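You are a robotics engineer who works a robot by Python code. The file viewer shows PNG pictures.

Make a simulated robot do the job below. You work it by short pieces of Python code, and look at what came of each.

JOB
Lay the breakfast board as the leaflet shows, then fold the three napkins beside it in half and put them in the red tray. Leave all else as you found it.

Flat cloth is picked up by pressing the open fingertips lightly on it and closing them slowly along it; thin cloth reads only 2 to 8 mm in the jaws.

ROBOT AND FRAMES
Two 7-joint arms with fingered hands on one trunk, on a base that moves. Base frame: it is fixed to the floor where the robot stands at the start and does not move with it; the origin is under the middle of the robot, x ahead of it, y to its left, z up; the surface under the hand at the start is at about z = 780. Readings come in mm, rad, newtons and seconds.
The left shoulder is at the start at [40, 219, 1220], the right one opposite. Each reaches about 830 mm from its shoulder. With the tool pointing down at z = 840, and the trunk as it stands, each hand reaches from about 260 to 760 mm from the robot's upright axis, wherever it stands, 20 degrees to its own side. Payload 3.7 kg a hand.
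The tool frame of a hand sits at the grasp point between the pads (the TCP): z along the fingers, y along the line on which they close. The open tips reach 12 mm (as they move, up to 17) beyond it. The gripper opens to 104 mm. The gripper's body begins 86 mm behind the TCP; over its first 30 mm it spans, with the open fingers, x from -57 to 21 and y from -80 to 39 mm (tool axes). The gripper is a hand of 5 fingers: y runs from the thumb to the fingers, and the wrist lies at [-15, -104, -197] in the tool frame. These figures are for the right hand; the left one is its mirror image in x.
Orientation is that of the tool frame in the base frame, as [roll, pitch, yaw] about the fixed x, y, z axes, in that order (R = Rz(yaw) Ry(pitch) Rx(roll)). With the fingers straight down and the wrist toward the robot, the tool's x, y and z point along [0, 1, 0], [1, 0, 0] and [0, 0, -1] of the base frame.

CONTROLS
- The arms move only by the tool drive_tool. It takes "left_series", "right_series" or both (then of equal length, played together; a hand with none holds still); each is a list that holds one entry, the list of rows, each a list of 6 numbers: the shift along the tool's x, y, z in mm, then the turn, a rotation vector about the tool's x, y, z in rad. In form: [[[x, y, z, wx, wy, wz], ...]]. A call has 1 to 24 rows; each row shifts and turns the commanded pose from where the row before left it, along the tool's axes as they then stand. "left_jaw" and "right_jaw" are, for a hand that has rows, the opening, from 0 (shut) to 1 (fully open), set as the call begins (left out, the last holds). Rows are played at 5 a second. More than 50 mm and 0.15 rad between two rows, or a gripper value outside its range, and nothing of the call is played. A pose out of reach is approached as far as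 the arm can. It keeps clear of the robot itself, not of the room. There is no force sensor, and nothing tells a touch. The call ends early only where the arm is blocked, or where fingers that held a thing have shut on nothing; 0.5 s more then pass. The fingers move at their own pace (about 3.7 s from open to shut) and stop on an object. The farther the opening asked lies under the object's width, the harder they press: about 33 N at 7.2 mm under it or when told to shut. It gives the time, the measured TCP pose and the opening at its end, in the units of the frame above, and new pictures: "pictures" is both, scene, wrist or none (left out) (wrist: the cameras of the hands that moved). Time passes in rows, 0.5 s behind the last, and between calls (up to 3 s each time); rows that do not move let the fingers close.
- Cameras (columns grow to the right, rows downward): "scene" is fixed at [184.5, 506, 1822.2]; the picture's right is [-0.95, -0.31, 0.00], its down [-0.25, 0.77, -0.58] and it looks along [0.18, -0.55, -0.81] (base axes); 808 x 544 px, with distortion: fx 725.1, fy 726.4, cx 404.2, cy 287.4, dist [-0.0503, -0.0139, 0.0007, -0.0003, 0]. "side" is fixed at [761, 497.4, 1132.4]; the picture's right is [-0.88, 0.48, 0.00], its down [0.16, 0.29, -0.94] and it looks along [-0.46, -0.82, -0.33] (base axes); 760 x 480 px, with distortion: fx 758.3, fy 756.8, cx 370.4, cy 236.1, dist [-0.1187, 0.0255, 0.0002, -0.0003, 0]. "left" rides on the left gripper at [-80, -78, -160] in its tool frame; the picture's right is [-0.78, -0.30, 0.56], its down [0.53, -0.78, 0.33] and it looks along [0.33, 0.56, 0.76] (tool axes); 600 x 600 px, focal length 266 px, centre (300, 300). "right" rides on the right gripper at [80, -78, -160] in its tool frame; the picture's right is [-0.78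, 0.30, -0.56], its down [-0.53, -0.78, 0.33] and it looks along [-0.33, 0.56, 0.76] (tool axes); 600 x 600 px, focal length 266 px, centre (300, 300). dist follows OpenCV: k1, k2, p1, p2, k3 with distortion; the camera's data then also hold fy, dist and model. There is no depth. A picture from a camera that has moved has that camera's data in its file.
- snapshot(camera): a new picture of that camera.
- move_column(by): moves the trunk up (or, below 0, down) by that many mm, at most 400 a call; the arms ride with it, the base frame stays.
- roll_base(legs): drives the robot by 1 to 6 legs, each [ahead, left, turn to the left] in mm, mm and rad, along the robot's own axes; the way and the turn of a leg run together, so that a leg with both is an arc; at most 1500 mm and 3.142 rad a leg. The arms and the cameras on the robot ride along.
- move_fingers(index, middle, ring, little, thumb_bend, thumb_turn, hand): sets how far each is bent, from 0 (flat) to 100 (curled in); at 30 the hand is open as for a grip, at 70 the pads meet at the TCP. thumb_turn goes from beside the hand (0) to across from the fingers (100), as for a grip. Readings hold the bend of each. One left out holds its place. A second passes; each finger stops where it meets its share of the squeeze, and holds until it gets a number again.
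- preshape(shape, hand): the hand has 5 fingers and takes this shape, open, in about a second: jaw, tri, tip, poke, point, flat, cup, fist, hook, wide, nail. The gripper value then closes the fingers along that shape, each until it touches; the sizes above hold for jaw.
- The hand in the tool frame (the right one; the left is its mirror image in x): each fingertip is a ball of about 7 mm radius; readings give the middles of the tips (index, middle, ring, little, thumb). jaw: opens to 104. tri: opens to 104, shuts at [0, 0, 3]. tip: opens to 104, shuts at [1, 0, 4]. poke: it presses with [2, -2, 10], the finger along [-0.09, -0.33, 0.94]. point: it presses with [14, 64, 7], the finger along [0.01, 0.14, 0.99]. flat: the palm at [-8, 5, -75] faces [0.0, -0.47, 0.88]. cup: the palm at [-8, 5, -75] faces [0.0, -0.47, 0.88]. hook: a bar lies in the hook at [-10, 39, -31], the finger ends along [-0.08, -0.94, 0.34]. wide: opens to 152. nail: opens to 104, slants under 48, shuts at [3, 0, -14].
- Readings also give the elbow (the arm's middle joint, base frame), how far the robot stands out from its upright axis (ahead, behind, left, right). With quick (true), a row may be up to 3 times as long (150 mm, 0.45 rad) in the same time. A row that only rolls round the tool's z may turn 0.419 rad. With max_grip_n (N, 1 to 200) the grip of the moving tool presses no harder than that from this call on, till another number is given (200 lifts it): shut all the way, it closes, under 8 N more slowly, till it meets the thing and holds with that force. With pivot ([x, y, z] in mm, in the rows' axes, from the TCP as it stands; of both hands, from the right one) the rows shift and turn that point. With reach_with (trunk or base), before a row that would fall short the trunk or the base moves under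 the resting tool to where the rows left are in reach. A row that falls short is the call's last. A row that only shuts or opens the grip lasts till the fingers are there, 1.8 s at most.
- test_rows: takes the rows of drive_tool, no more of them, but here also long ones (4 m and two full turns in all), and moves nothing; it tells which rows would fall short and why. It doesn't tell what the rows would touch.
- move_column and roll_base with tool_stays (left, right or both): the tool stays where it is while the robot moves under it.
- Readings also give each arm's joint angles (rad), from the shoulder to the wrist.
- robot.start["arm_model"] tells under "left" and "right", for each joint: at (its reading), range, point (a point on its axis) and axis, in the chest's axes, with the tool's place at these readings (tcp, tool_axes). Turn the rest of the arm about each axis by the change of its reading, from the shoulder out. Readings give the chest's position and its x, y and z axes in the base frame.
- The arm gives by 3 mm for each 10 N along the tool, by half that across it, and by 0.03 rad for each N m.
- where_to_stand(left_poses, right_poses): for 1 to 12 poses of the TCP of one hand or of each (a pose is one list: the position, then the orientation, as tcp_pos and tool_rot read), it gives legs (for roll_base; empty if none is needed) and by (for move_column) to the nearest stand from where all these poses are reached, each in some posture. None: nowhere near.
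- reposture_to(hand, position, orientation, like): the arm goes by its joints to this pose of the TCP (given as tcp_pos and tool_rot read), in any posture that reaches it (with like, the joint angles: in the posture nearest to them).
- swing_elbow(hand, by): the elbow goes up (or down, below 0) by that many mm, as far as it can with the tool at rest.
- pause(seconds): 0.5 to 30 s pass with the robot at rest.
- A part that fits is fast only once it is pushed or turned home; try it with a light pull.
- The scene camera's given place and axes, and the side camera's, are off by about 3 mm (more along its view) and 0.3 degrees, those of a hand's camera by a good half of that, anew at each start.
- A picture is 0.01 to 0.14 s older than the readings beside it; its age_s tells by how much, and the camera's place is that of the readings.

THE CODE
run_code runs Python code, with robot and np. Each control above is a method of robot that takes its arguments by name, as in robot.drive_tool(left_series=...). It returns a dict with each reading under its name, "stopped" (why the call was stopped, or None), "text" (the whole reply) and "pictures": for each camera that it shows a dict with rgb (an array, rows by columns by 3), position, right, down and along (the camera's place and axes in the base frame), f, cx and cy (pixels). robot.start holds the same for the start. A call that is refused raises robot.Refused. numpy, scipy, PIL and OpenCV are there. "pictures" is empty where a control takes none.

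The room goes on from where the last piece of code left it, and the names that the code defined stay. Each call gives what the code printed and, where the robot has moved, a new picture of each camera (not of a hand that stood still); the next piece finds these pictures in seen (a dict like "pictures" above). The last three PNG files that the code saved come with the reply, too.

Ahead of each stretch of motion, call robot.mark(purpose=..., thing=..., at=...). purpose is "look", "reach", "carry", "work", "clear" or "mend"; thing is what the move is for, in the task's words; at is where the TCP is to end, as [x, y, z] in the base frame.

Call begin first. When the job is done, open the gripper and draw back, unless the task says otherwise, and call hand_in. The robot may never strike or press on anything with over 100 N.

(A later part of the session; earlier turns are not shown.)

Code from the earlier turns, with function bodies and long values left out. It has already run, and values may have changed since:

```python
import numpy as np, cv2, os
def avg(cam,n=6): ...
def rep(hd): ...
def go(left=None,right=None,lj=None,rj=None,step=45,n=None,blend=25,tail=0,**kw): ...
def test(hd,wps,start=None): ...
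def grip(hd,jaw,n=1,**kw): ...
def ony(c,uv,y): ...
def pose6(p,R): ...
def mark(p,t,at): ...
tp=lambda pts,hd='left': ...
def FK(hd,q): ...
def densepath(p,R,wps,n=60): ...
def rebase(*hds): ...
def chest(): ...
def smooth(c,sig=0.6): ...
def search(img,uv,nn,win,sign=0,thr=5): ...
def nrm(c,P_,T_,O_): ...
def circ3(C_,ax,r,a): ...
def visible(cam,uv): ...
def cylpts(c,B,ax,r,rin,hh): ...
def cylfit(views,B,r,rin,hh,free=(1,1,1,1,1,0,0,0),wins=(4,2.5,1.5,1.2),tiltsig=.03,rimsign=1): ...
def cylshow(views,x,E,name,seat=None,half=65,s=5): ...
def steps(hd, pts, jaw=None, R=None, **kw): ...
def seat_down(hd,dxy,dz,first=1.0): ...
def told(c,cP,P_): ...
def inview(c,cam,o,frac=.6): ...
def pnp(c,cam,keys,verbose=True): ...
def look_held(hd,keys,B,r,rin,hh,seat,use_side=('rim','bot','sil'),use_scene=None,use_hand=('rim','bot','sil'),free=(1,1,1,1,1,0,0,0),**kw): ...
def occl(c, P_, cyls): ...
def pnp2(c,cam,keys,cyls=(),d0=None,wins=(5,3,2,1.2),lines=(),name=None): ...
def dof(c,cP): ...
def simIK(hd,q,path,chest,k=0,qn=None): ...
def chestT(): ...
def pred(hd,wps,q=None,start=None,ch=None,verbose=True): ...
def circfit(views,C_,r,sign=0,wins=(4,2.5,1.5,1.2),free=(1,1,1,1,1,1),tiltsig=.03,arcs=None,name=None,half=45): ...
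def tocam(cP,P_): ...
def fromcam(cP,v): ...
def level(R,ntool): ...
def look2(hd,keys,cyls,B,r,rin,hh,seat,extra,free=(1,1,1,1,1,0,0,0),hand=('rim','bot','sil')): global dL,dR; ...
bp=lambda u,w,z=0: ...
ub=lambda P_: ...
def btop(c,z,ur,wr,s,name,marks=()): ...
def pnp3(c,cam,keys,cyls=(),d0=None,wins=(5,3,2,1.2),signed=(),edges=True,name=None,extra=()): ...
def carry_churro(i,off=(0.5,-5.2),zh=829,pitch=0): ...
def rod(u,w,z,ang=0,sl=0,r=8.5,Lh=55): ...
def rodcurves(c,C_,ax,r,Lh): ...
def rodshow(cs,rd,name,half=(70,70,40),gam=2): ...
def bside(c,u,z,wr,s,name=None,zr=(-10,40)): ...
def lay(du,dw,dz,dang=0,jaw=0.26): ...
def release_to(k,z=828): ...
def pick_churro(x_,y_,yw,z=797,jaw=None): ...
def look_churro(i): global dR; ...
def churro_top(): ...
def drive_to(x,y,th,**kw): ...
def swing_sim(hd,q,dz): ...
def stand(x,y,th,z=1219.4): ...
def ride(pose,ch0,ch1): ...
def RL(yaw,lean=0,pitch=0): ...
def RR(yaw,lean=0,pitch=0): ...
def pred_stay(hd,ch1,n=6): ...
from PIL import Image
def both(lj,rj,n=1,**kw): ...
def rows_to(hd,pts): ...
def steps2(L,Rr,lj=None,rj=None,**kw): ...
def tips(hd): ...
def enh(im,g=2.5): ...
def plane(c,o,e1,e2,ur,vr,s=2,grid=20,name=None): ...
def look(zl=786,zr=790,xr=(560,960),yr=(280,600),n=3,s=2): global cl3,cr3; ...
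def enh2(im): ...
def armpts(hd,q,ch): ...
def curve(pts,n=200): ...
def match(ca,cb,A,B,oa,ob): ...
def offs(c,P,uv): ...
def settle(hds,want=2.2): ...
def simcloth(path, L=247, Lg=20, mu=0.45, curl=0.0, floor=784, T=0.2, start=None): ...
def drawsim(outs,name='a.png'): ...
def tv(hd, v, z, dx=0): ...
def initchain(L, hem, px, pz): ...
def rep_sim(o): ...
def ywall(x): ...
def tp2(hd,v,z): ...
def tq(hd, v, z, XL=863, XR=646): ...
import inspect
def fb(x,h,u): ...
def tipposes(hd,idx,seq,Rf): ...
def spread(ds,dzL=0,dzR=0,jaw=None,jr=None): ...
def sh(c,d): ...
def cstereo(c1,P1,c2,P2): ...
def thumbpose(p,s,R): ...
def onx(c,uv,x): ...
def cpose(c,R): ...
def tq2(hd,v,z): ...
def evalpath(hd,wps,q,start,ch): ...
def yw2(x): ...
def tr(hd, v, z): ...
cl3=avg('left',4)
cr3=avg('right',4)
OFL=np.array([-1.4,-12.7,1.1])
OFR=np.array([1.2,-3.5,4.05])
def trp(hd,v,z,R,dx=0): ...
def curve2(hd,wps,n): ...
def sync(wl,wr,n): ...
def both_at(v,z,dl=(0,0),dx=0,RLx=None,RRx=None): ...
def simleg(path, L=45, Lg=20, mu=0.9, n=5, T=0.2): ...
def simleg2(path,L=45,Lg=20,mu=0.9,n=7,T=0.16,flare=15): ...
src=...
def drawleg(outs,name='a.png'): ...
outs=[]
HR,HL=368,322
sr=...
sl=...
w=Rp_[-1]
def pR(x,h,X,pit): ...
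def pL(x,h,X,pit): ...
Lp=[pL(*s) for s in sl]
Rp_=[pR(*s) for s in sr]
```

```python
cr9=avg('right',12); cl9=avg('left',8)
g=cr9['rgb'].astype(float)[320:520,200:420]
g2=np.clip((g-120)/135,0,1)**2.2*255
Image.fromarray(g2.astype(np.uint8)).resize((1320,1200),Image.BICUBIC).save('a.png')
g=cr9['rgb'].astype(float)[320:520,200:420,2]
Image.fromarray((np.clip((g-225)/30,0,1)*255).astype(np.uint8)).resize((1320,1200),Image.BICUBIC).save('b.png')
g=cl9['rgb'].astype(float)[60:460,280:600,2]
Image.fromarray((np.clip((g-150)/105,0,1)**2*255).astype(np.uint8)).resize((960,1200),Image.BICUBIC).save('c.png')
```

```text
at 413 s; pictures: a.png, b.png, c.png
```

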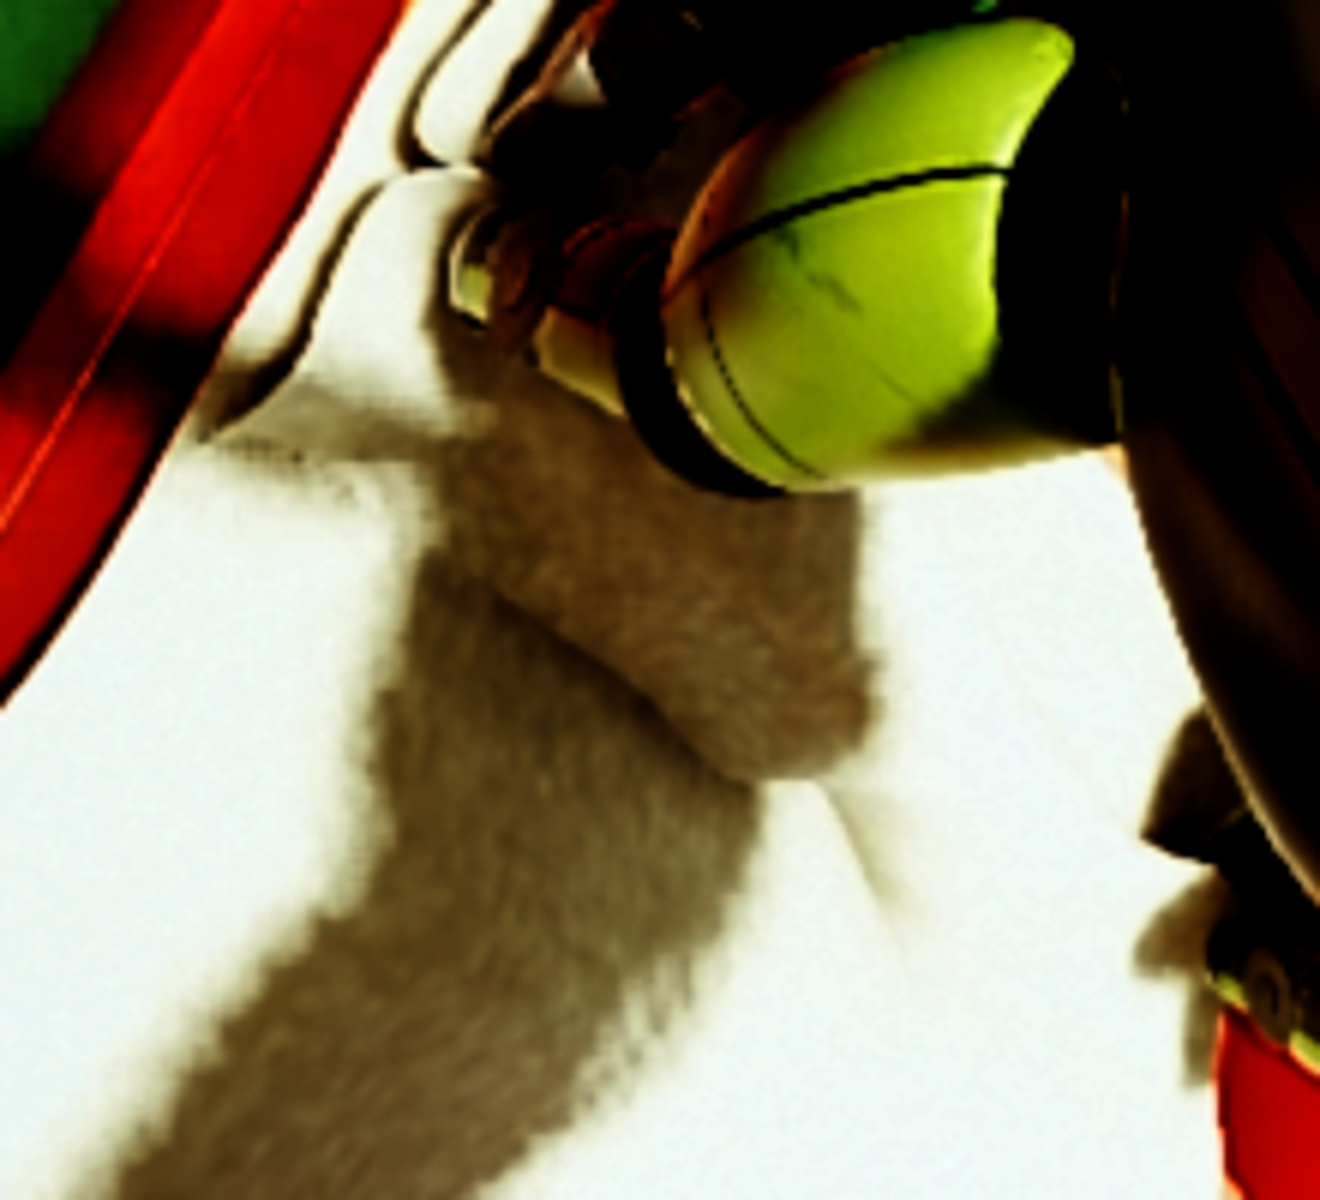

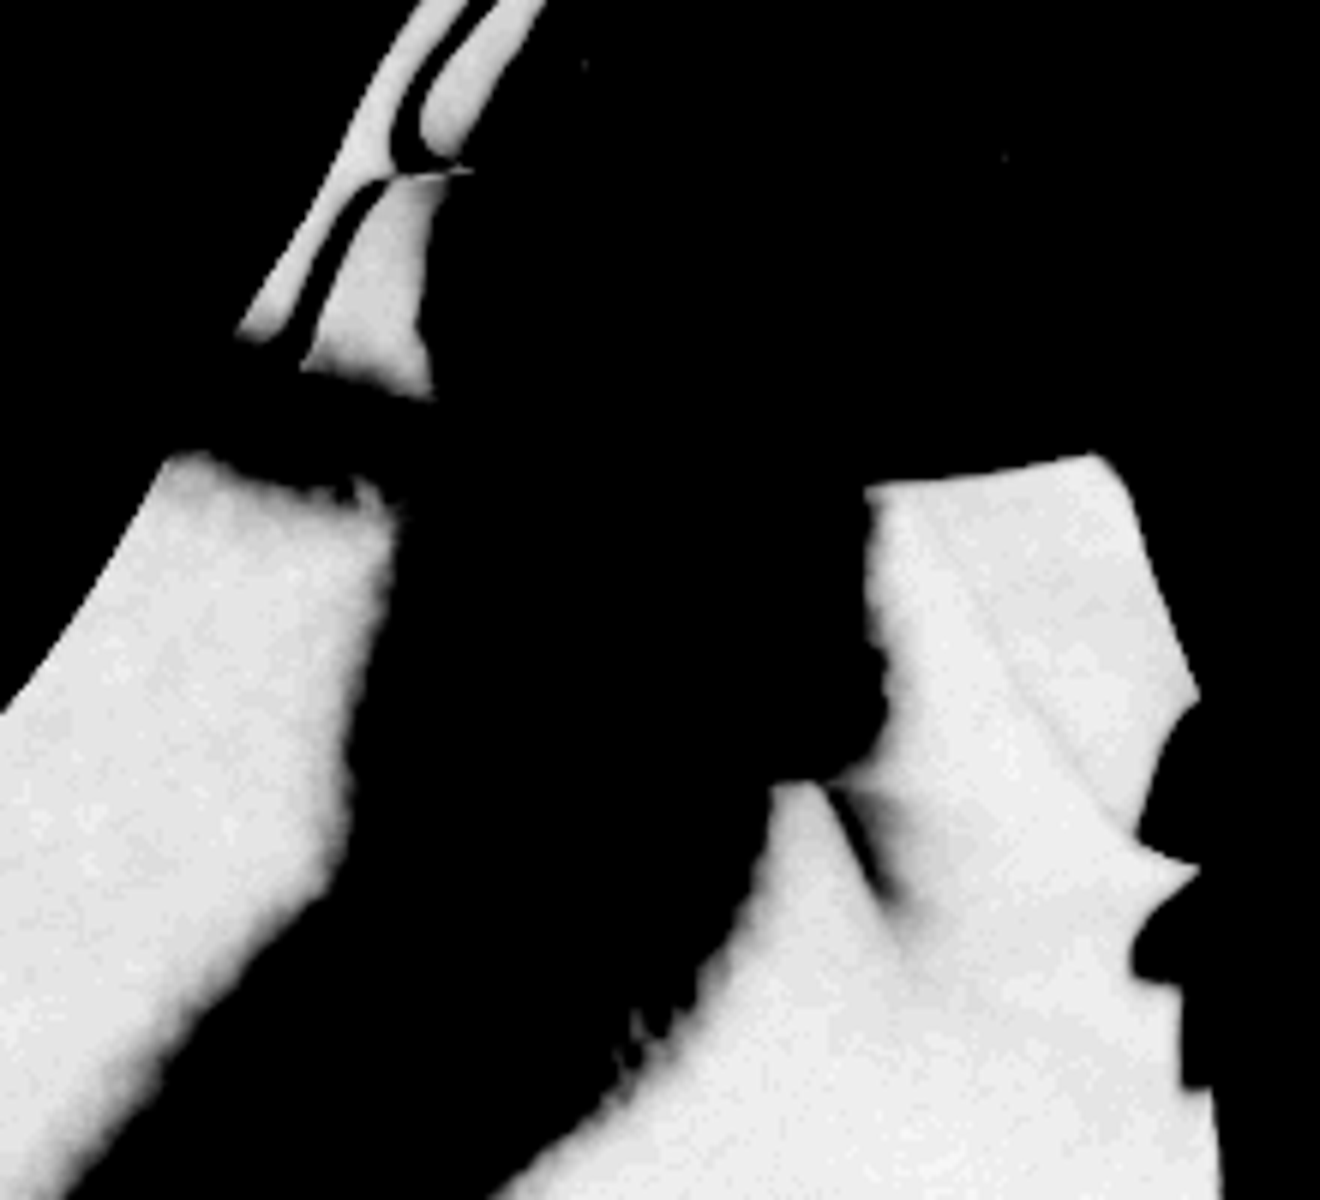

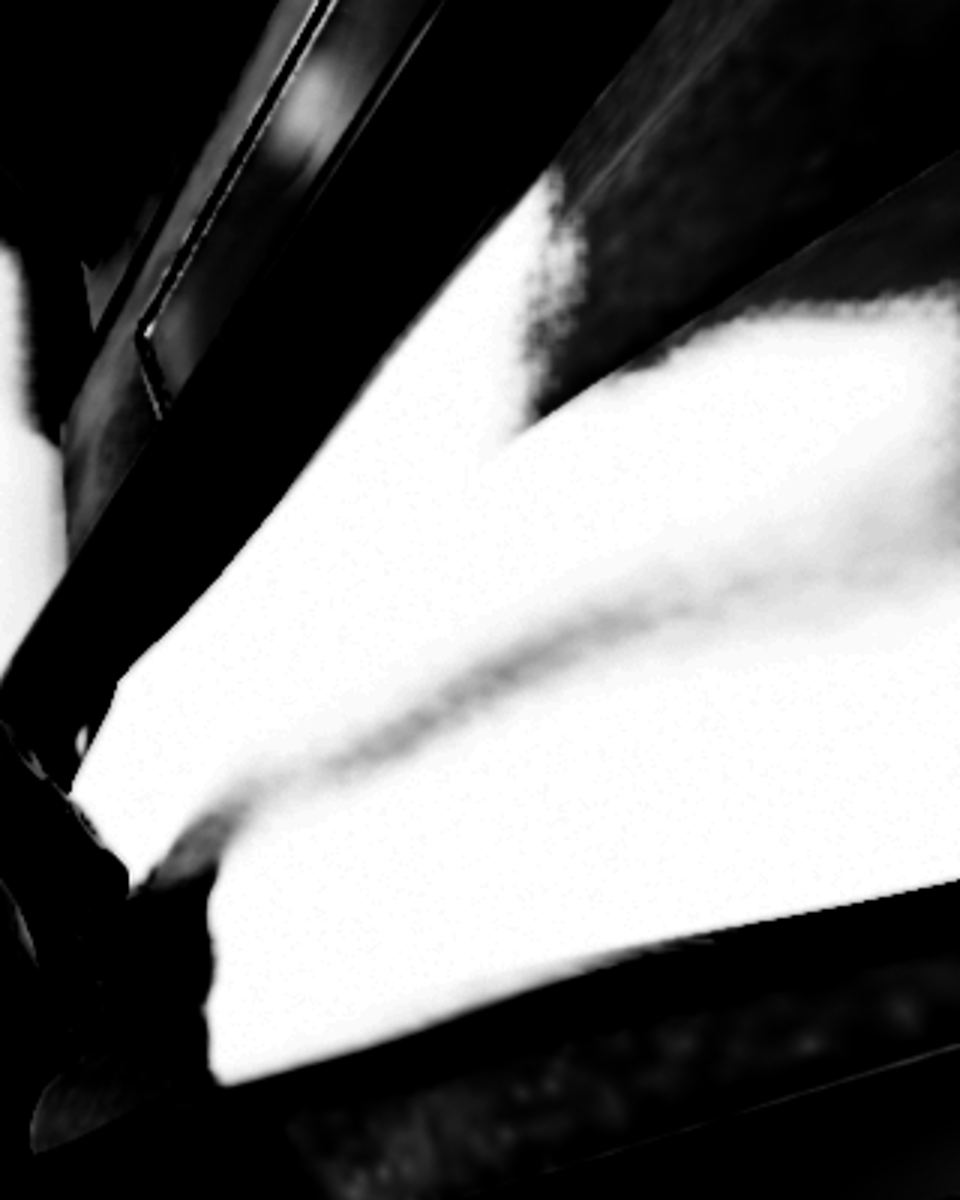

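```python
sr2=[(123,11,650.7,-8),(132,10.5,651.4,-6)]; sl2=[(115,10,872,22),(126,10,873,22)]
steps2([pL(*s) for s in sl2],[pR(*s) for s in sr2])
tips('left'); tips('right')
look(798,803,yr=(270,590),n=8)
def showw(c,box,name,s=6):
    g=c['rgb'].astype(float)[box[1]:box[3],box[0]:box[2],2]
    a=np.clip((g-130)/70,0,1)*0.45+np.clip((g-222)/30,0,1)*0.55
    Image.fromarray((a*255).astype(np.uint8)).resize(((box[2]-box[0])*s,(box[3]-box[1])*s),Image.BICUBIC).save(name)
showw(cr3,(180,320,420,560),'a.png',5)
```

```text
left t 413.4 pos [870.1 436.4 813.8] err [-0.8  0.1  0.4] [-0.004  0.001  0.001] w 2.0 q [0.972, 0.265, -1.014, 0.588, 2.047, -0.794, -1.934] stop None
right t 413.4 pos [653.6 503.9 819. ] err [0.7 0.  1.2] [-0.004 -0.005 -0.003] w 0.0 q [1.107, 0.152, -1.599, 1.449, 1.086, -0.84, -0.4] stop None
left tool [[-3.1, -5.8, 0.4], [0.3, -19.6, 1.8]] base [[867.9, 441.6, 810.4], [872.5, 454.5, 806.4]]
right tool [[1.8, 3.5, 4.1], [0.1, -10.5, 4.3]] base [[653.1, 507.0, 814.2], [653.7, 493.0, 816.0]]
at 413 s; pictures: scene, right, left, side, b.png, a.png
```

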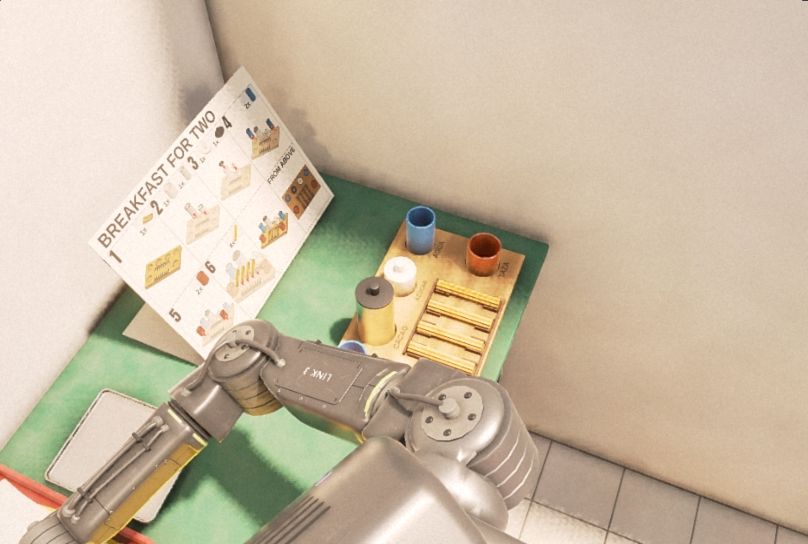

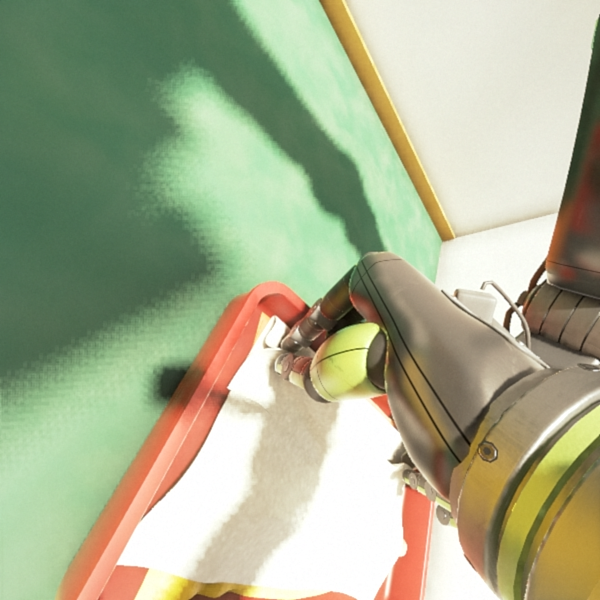

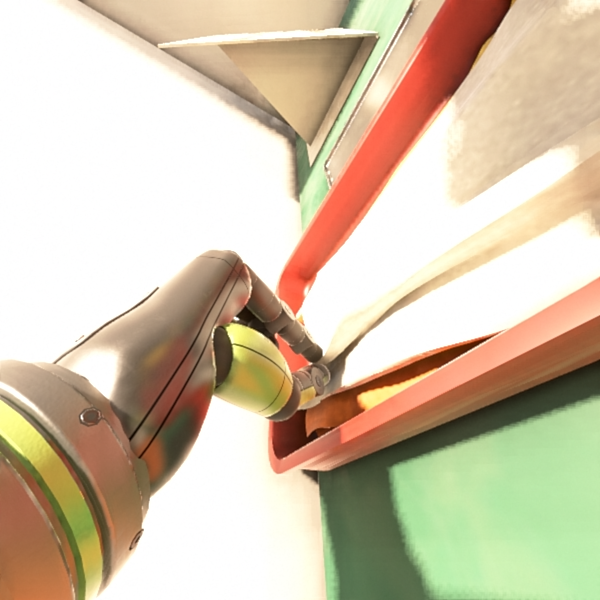

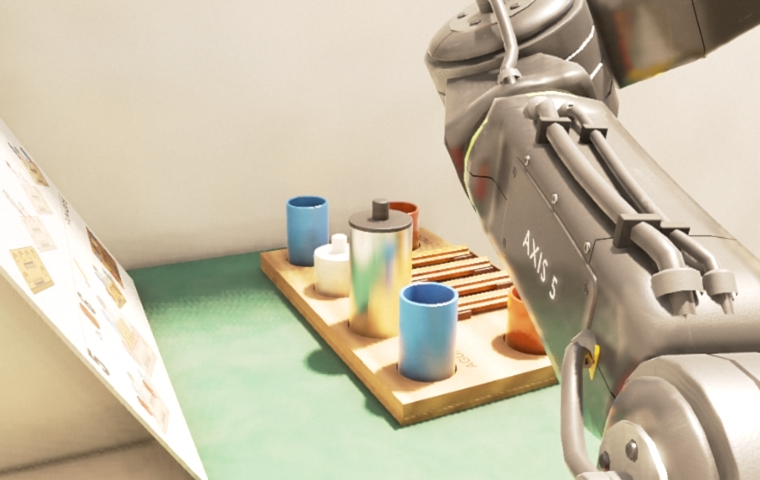

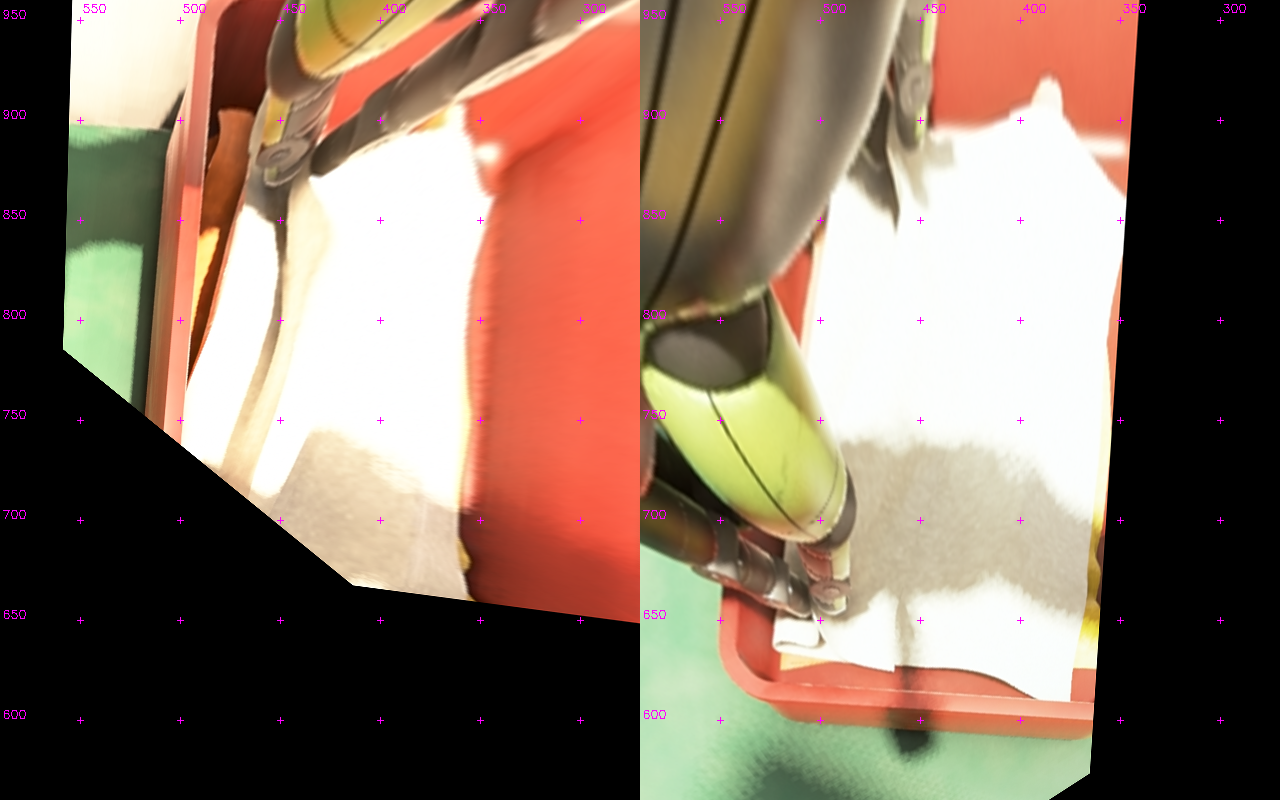

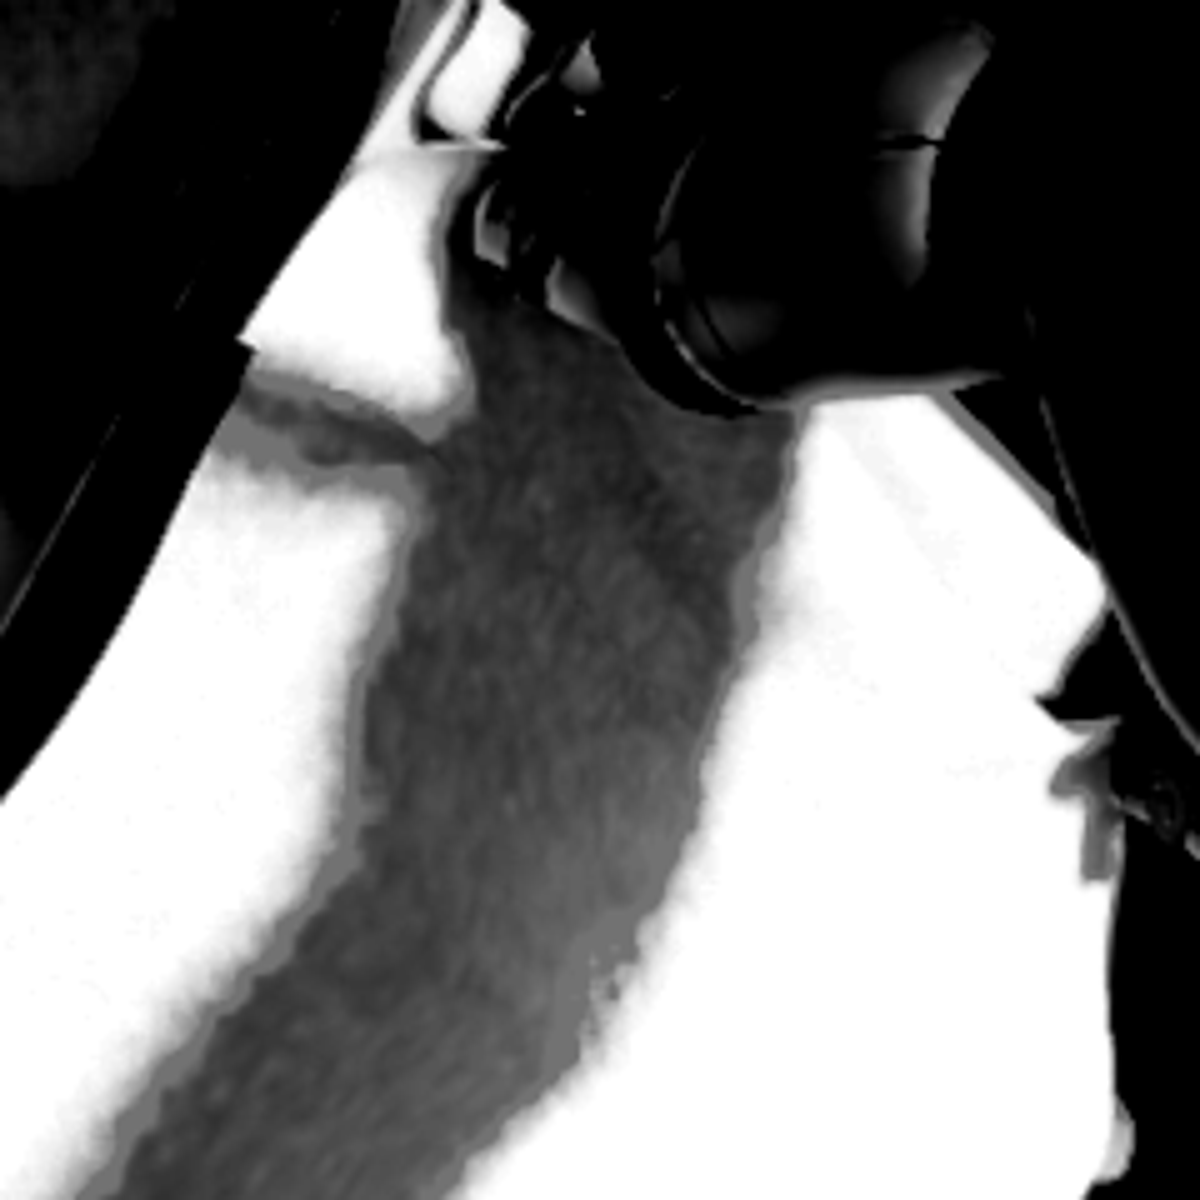

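```python
sr3=[(124,9.5,650.5,-8),(110,8,649.5,-12),(95,7.5,648,-14),(80,7.5,646.5,-15),(68,8,645.5,-15),(61,8.5,645,-15)]
sl3=[(118,9,872,22),(104,8,871,22),(89,8,869.5,22),(74,9.5,868,22),(62,11.5,867,22),(55,13,866.5,22)]
steps2([pL(*s) for s in sl3],[pR(*s) for s in sr3])
tips('left'); tips('right')
look(798,803,yr=(270,590),n=8)
showw(cr3,(170,280,420,530),'a.png',5)
```

```text
left t 415.7 pos [864.  365.8 816. ] err [-0.4  0.5 -0.4] [-0.001  0.004  0.   ] w 2.0 q [1.007, 0.106, -1.018, 0.485, 1.99, -0.731, -1.897] stop None
right t 415.7 pos [647.3 433.1 815.4] err [ 0.8 -0.3  0.2] [ 0.004 -0.    -0.004] w 0.0 q [1.166, 0.264, -1.655, 1.543, 1.101, -0.941, -0.401] stop None
left tool [[-3.1, -5.8, 0.4], [0.3, -19.6, 1.8]] base [[861.7, 371.0, 812.7], [866.4, 383.9, 808.6]]
right tool [[1.3, 5.2, 4.6], [0.1, -10.5, 4.3]] base [[647.5, 436.9, 809.5], [647.3, 421.8, 814.0]]
at 416 s; pictures: scene, right, left, side, b.png, a.png
```

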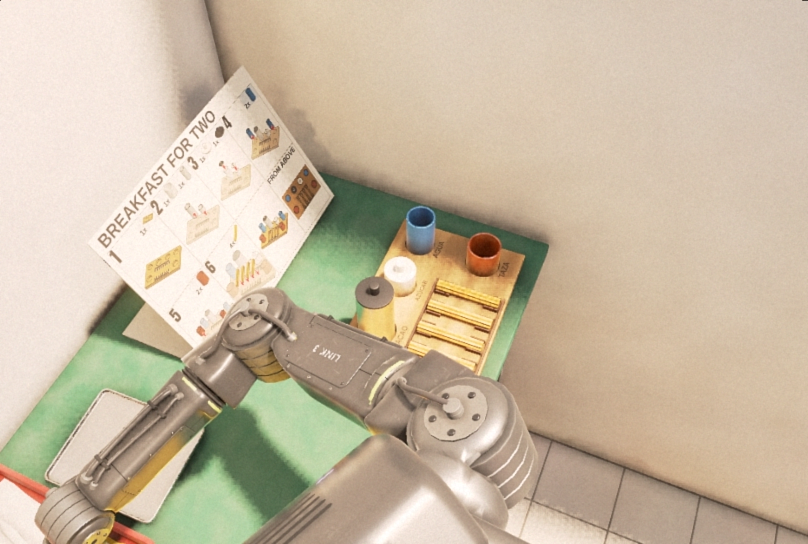

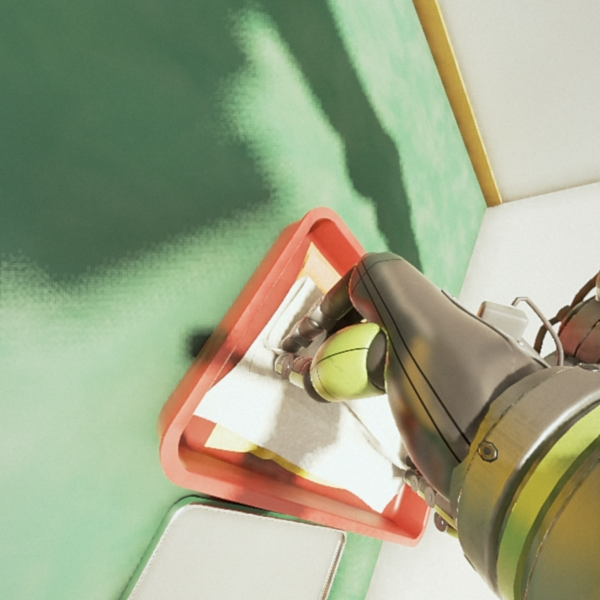

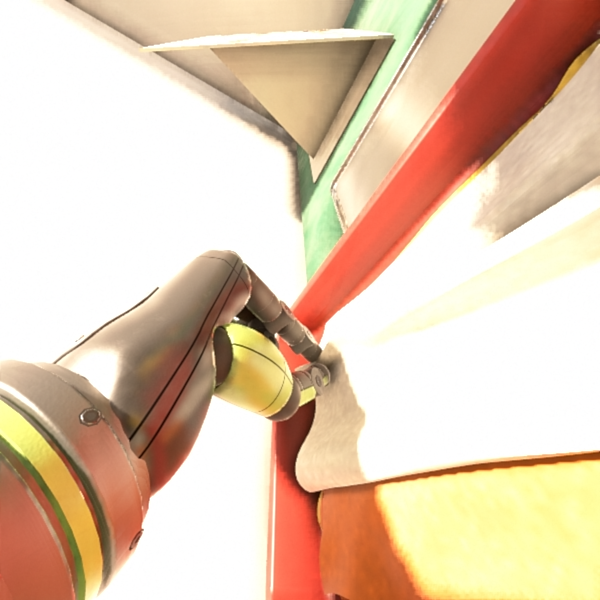

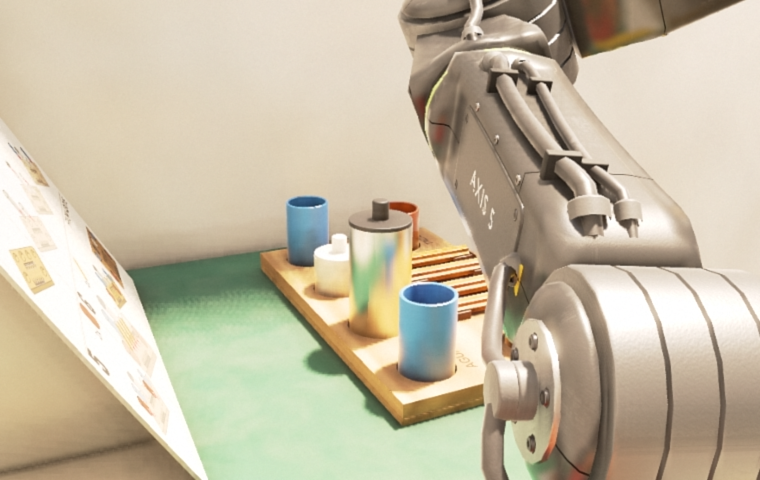

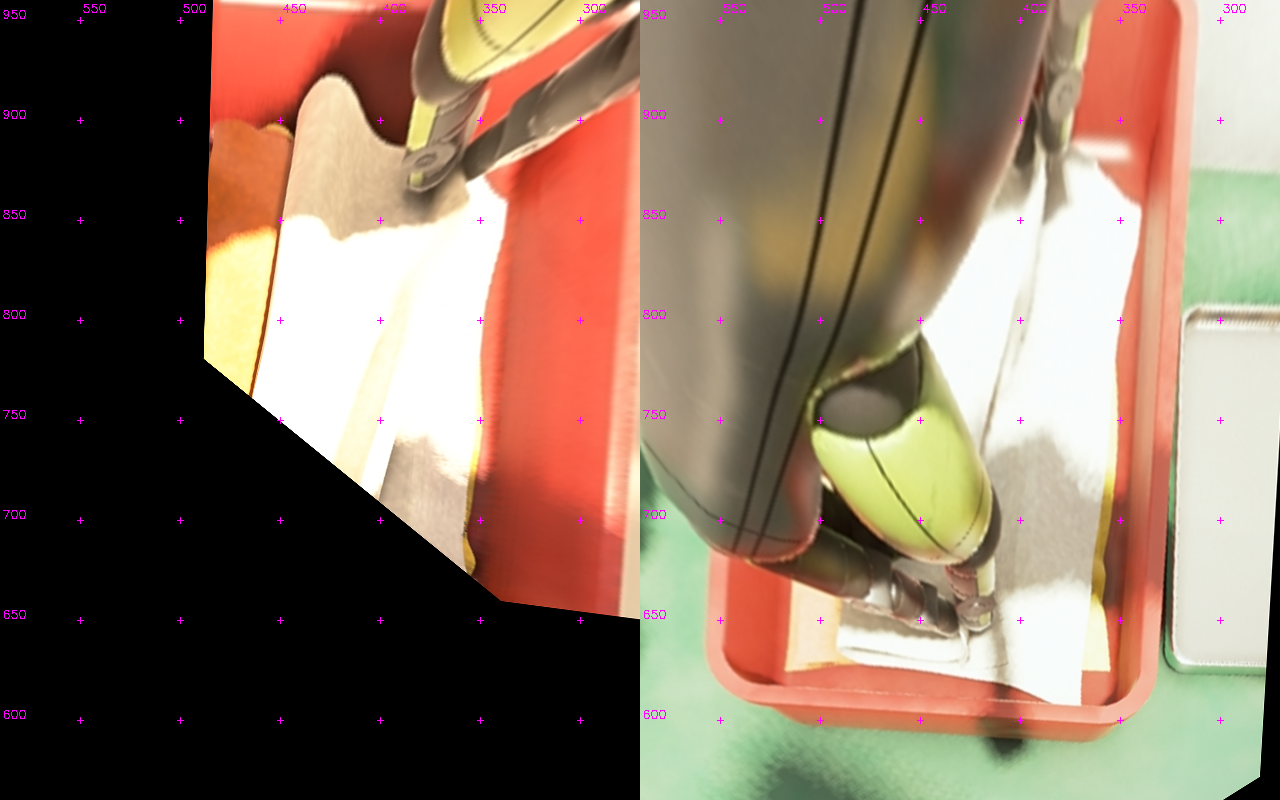

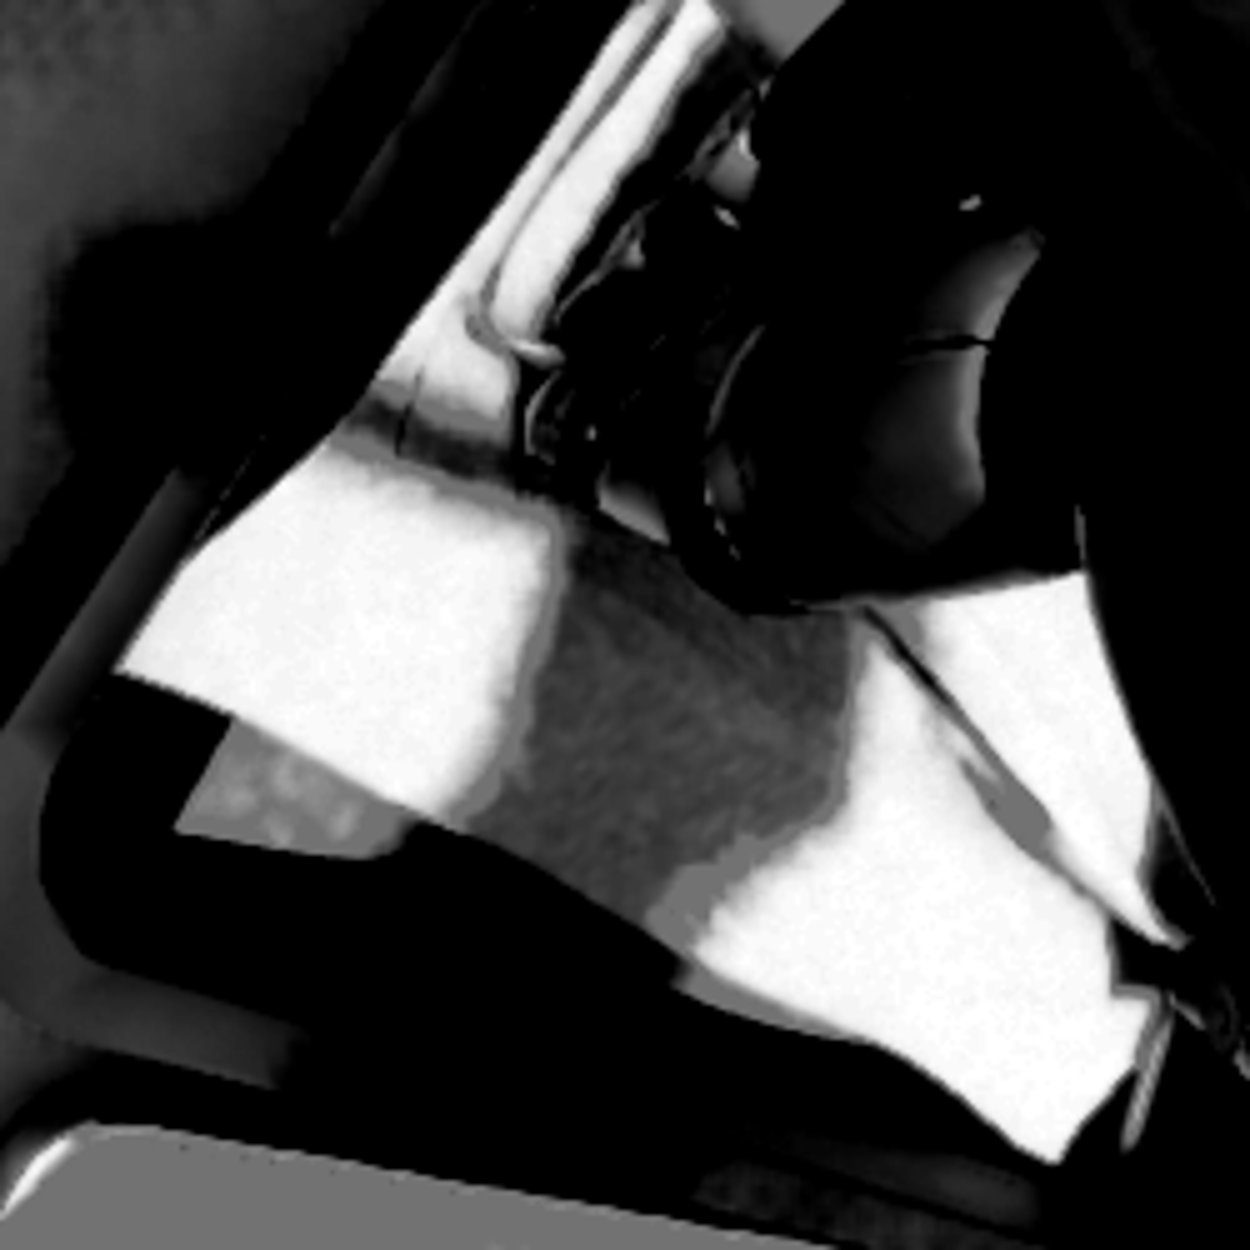

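```python
def avgf(cam,n):
    ims=[]
    for i in range(n):
        c=robot.snapshot(camera=cam)['pictures'][cam]; ims.append(c['rgb'].astype(np.float32))
    c=dict(c); c['rgb']=np.mean(ims,0); return c
crf=avgf('right',24); scf=avgf('scene',16)
def hp(g,s1=0.8,s2=4,k=14):
    d=cv2.GaussianBlur(g,(0,0),s1)-cv2.GaussianBlur(g,(0,0),s2); return np.clip(128+d*k,0,255).astype(np.uint8)
g=crf['rgb'].mean(2)
Image.fromarray(hp(g,0.5,2,25)[320:520,190:420]).resize((1380,1200),Image.BICUBIC).save('a.png')
g=scf['rgb'].mean(2)
Image.fromarray(np.vstack([np.dstack([hp(g,0.5,2,15)]*3)[450:544,0:160],scf['rgb'].astype(np.uint8)[450:544,0:160]])).resize((1120,1316),Image.BICUBIC).save('b.png')
```

```text
at 416 s; pictures: a.png, b.png
```

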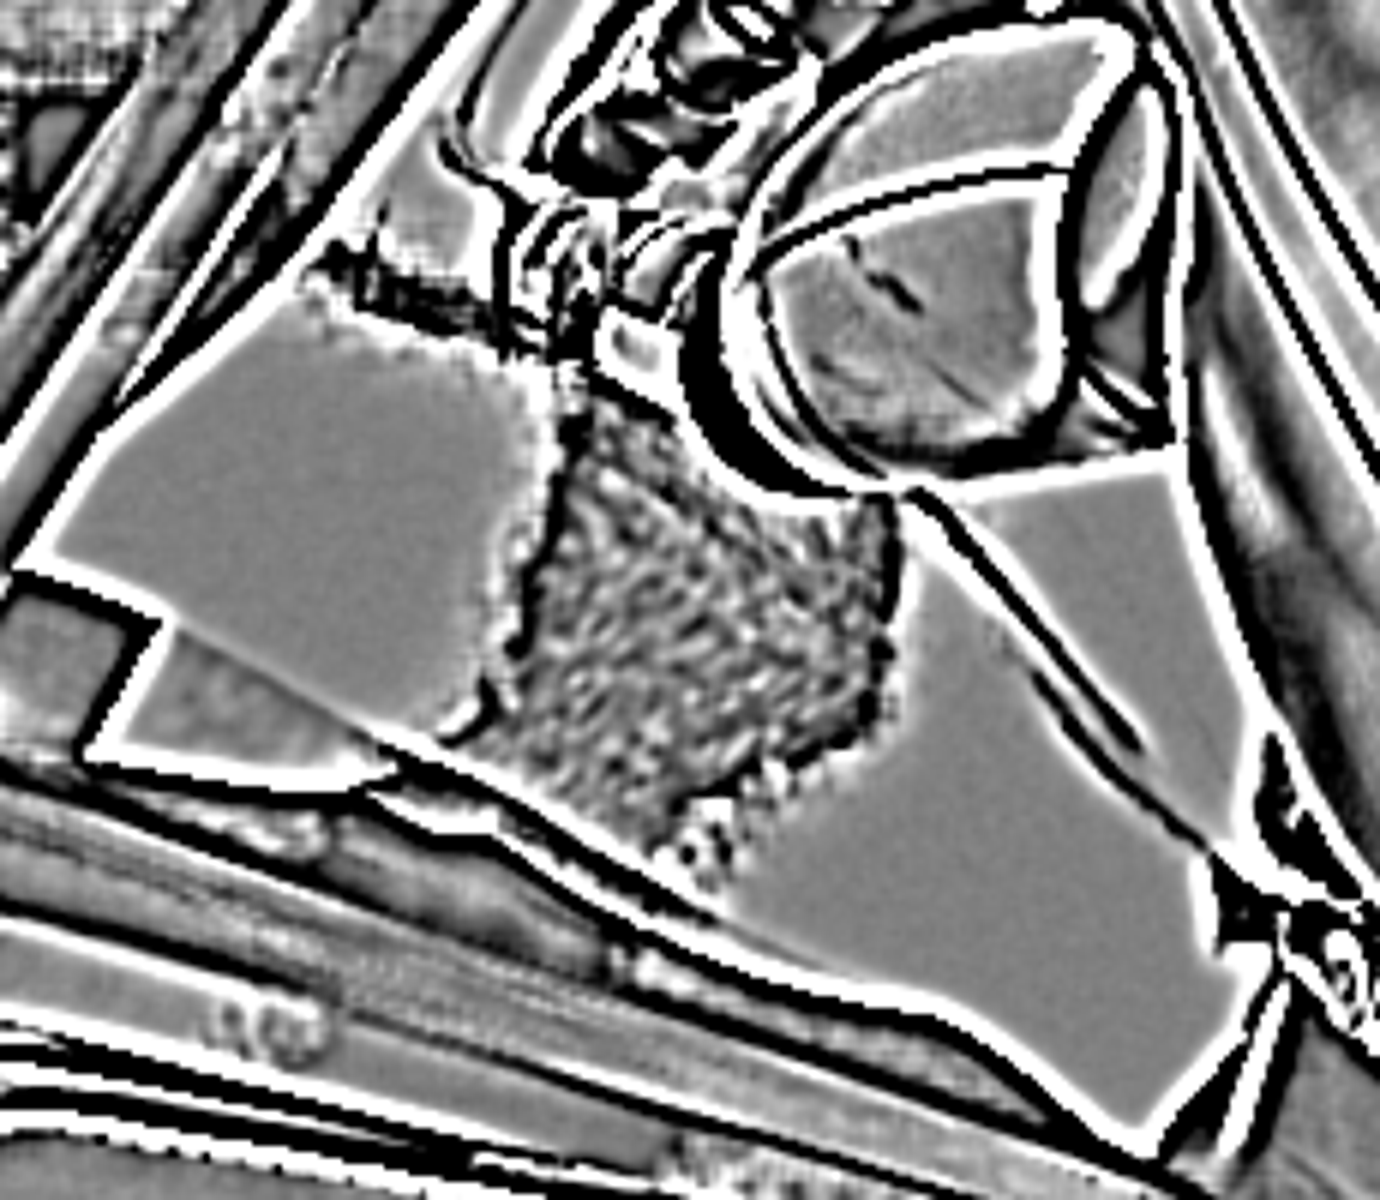

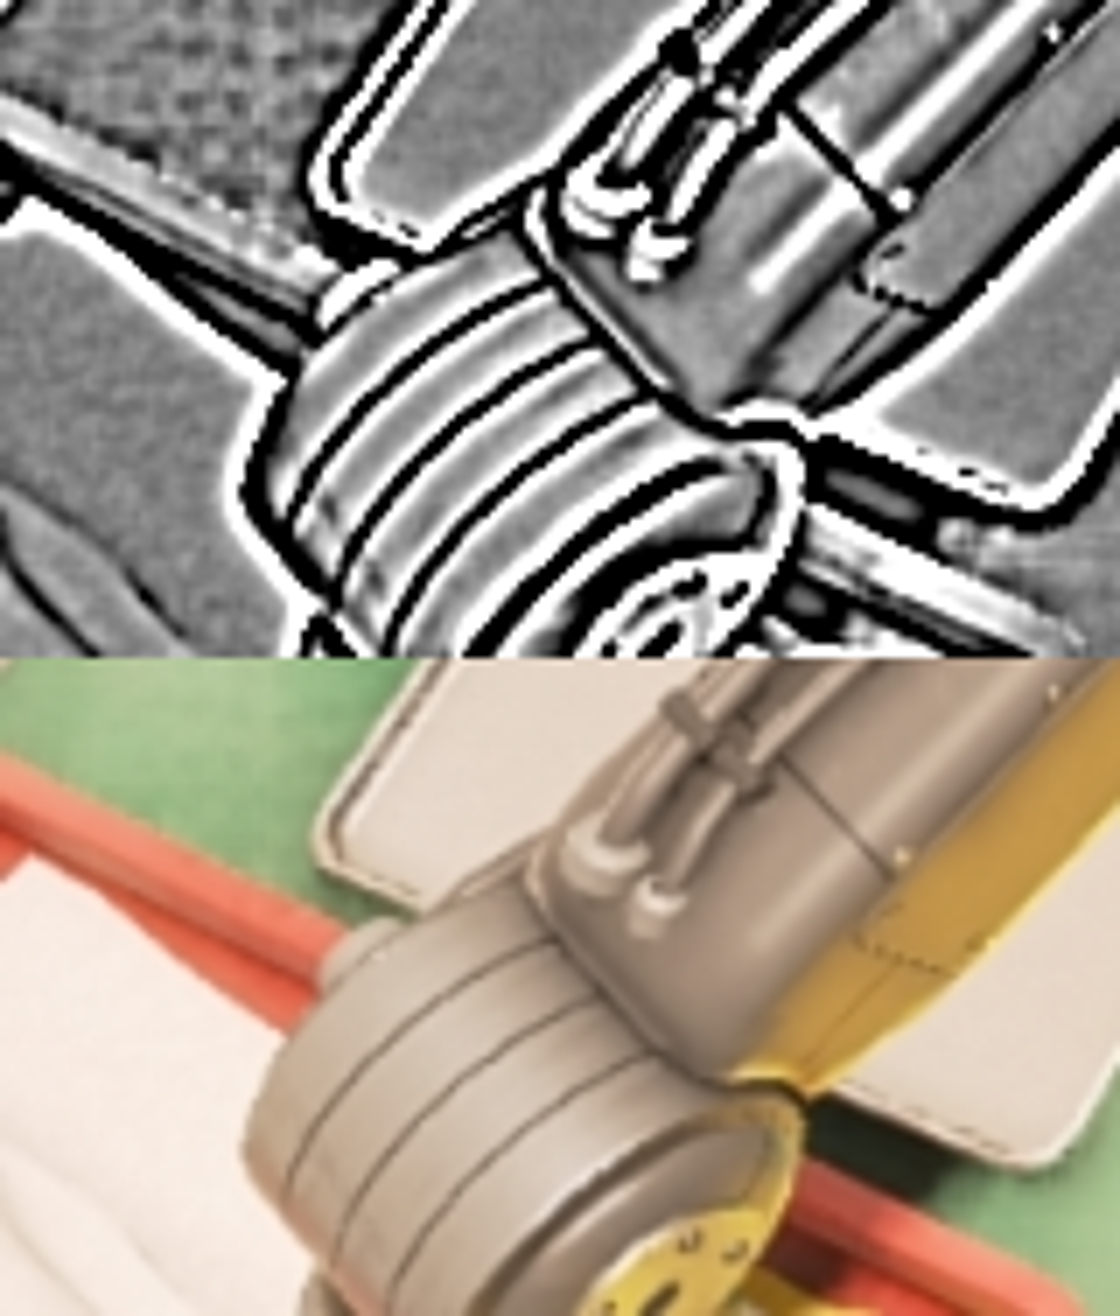

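```python
def pR2(y,z,X,pit,off): R=RR(85.5,13,pit); return (np.array([X,y,z])-R@off,R)
def pL2(y,z,X,pit,off): R=RL(-94.5,23,pit); return (np.array([X,y,z])-R@off,R)
C0=np.array([0,-0.6,3.7])
# level first, still holding
Lp=[pL2(375,808,864,10,OFL),pL2(373,804.5,864,2.5,OFL)]; Rp_=[pR2(427,809.5,646.8,-7.5,OFR),pR2(425,807,646.6,0,OFR)]
pred('left',Lp); 
steps2(Lp,Rp_); tips('left'); tips('right')
```

```text
[864. 363. 812.] q [ 1.08  0.04 -1.12  0.38  1.9  -0.74 -1.79] elb [ 560.  618. 1077.] ey 618.0 638.0 ez 1060.0 margin j4 0.35 res 0.0
[864. 360. 807.] q [ 1.12 -0.02 -1.23  0.33  1.81 -0.73 -1.67] elb [ 562.  599. 1088.] ey 599.0 618.0 ez 1077.0 margin j4 0.30 res 0.0
left t 416.8 pos [863.4 360.9 806.2] err [-0.5  0.5 -0.4] [-0.     0.002  0.003] w 2.0 q [1.114, 0.009, -1.229, 0.4, 1.772, -0.723, -1.62] stop None
right t 416.8 pos [647.4 428.5 811.5] err [0.3 0.  0.3] [-0.001 -0.001  0.004] w 0.0 q [1.066, 0.408, -1.573, 1.566, 1.26, -0.705, -0.621] stop None
left tool [[-3.1, -5.8, 0.4], [0.3, -19.6, 1.8]] base [[861.1, 366.8, 804.4], [865.8, 380.3, 803.8]]
right tool [[1.9, 4.2, 3.6], [0.1, -10.5, 4.3]] base [[646.7, 432.8, 807.6], [647.5, 418.0, 807.3]]
at 417 s; pictures: scene, right, left, side
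```

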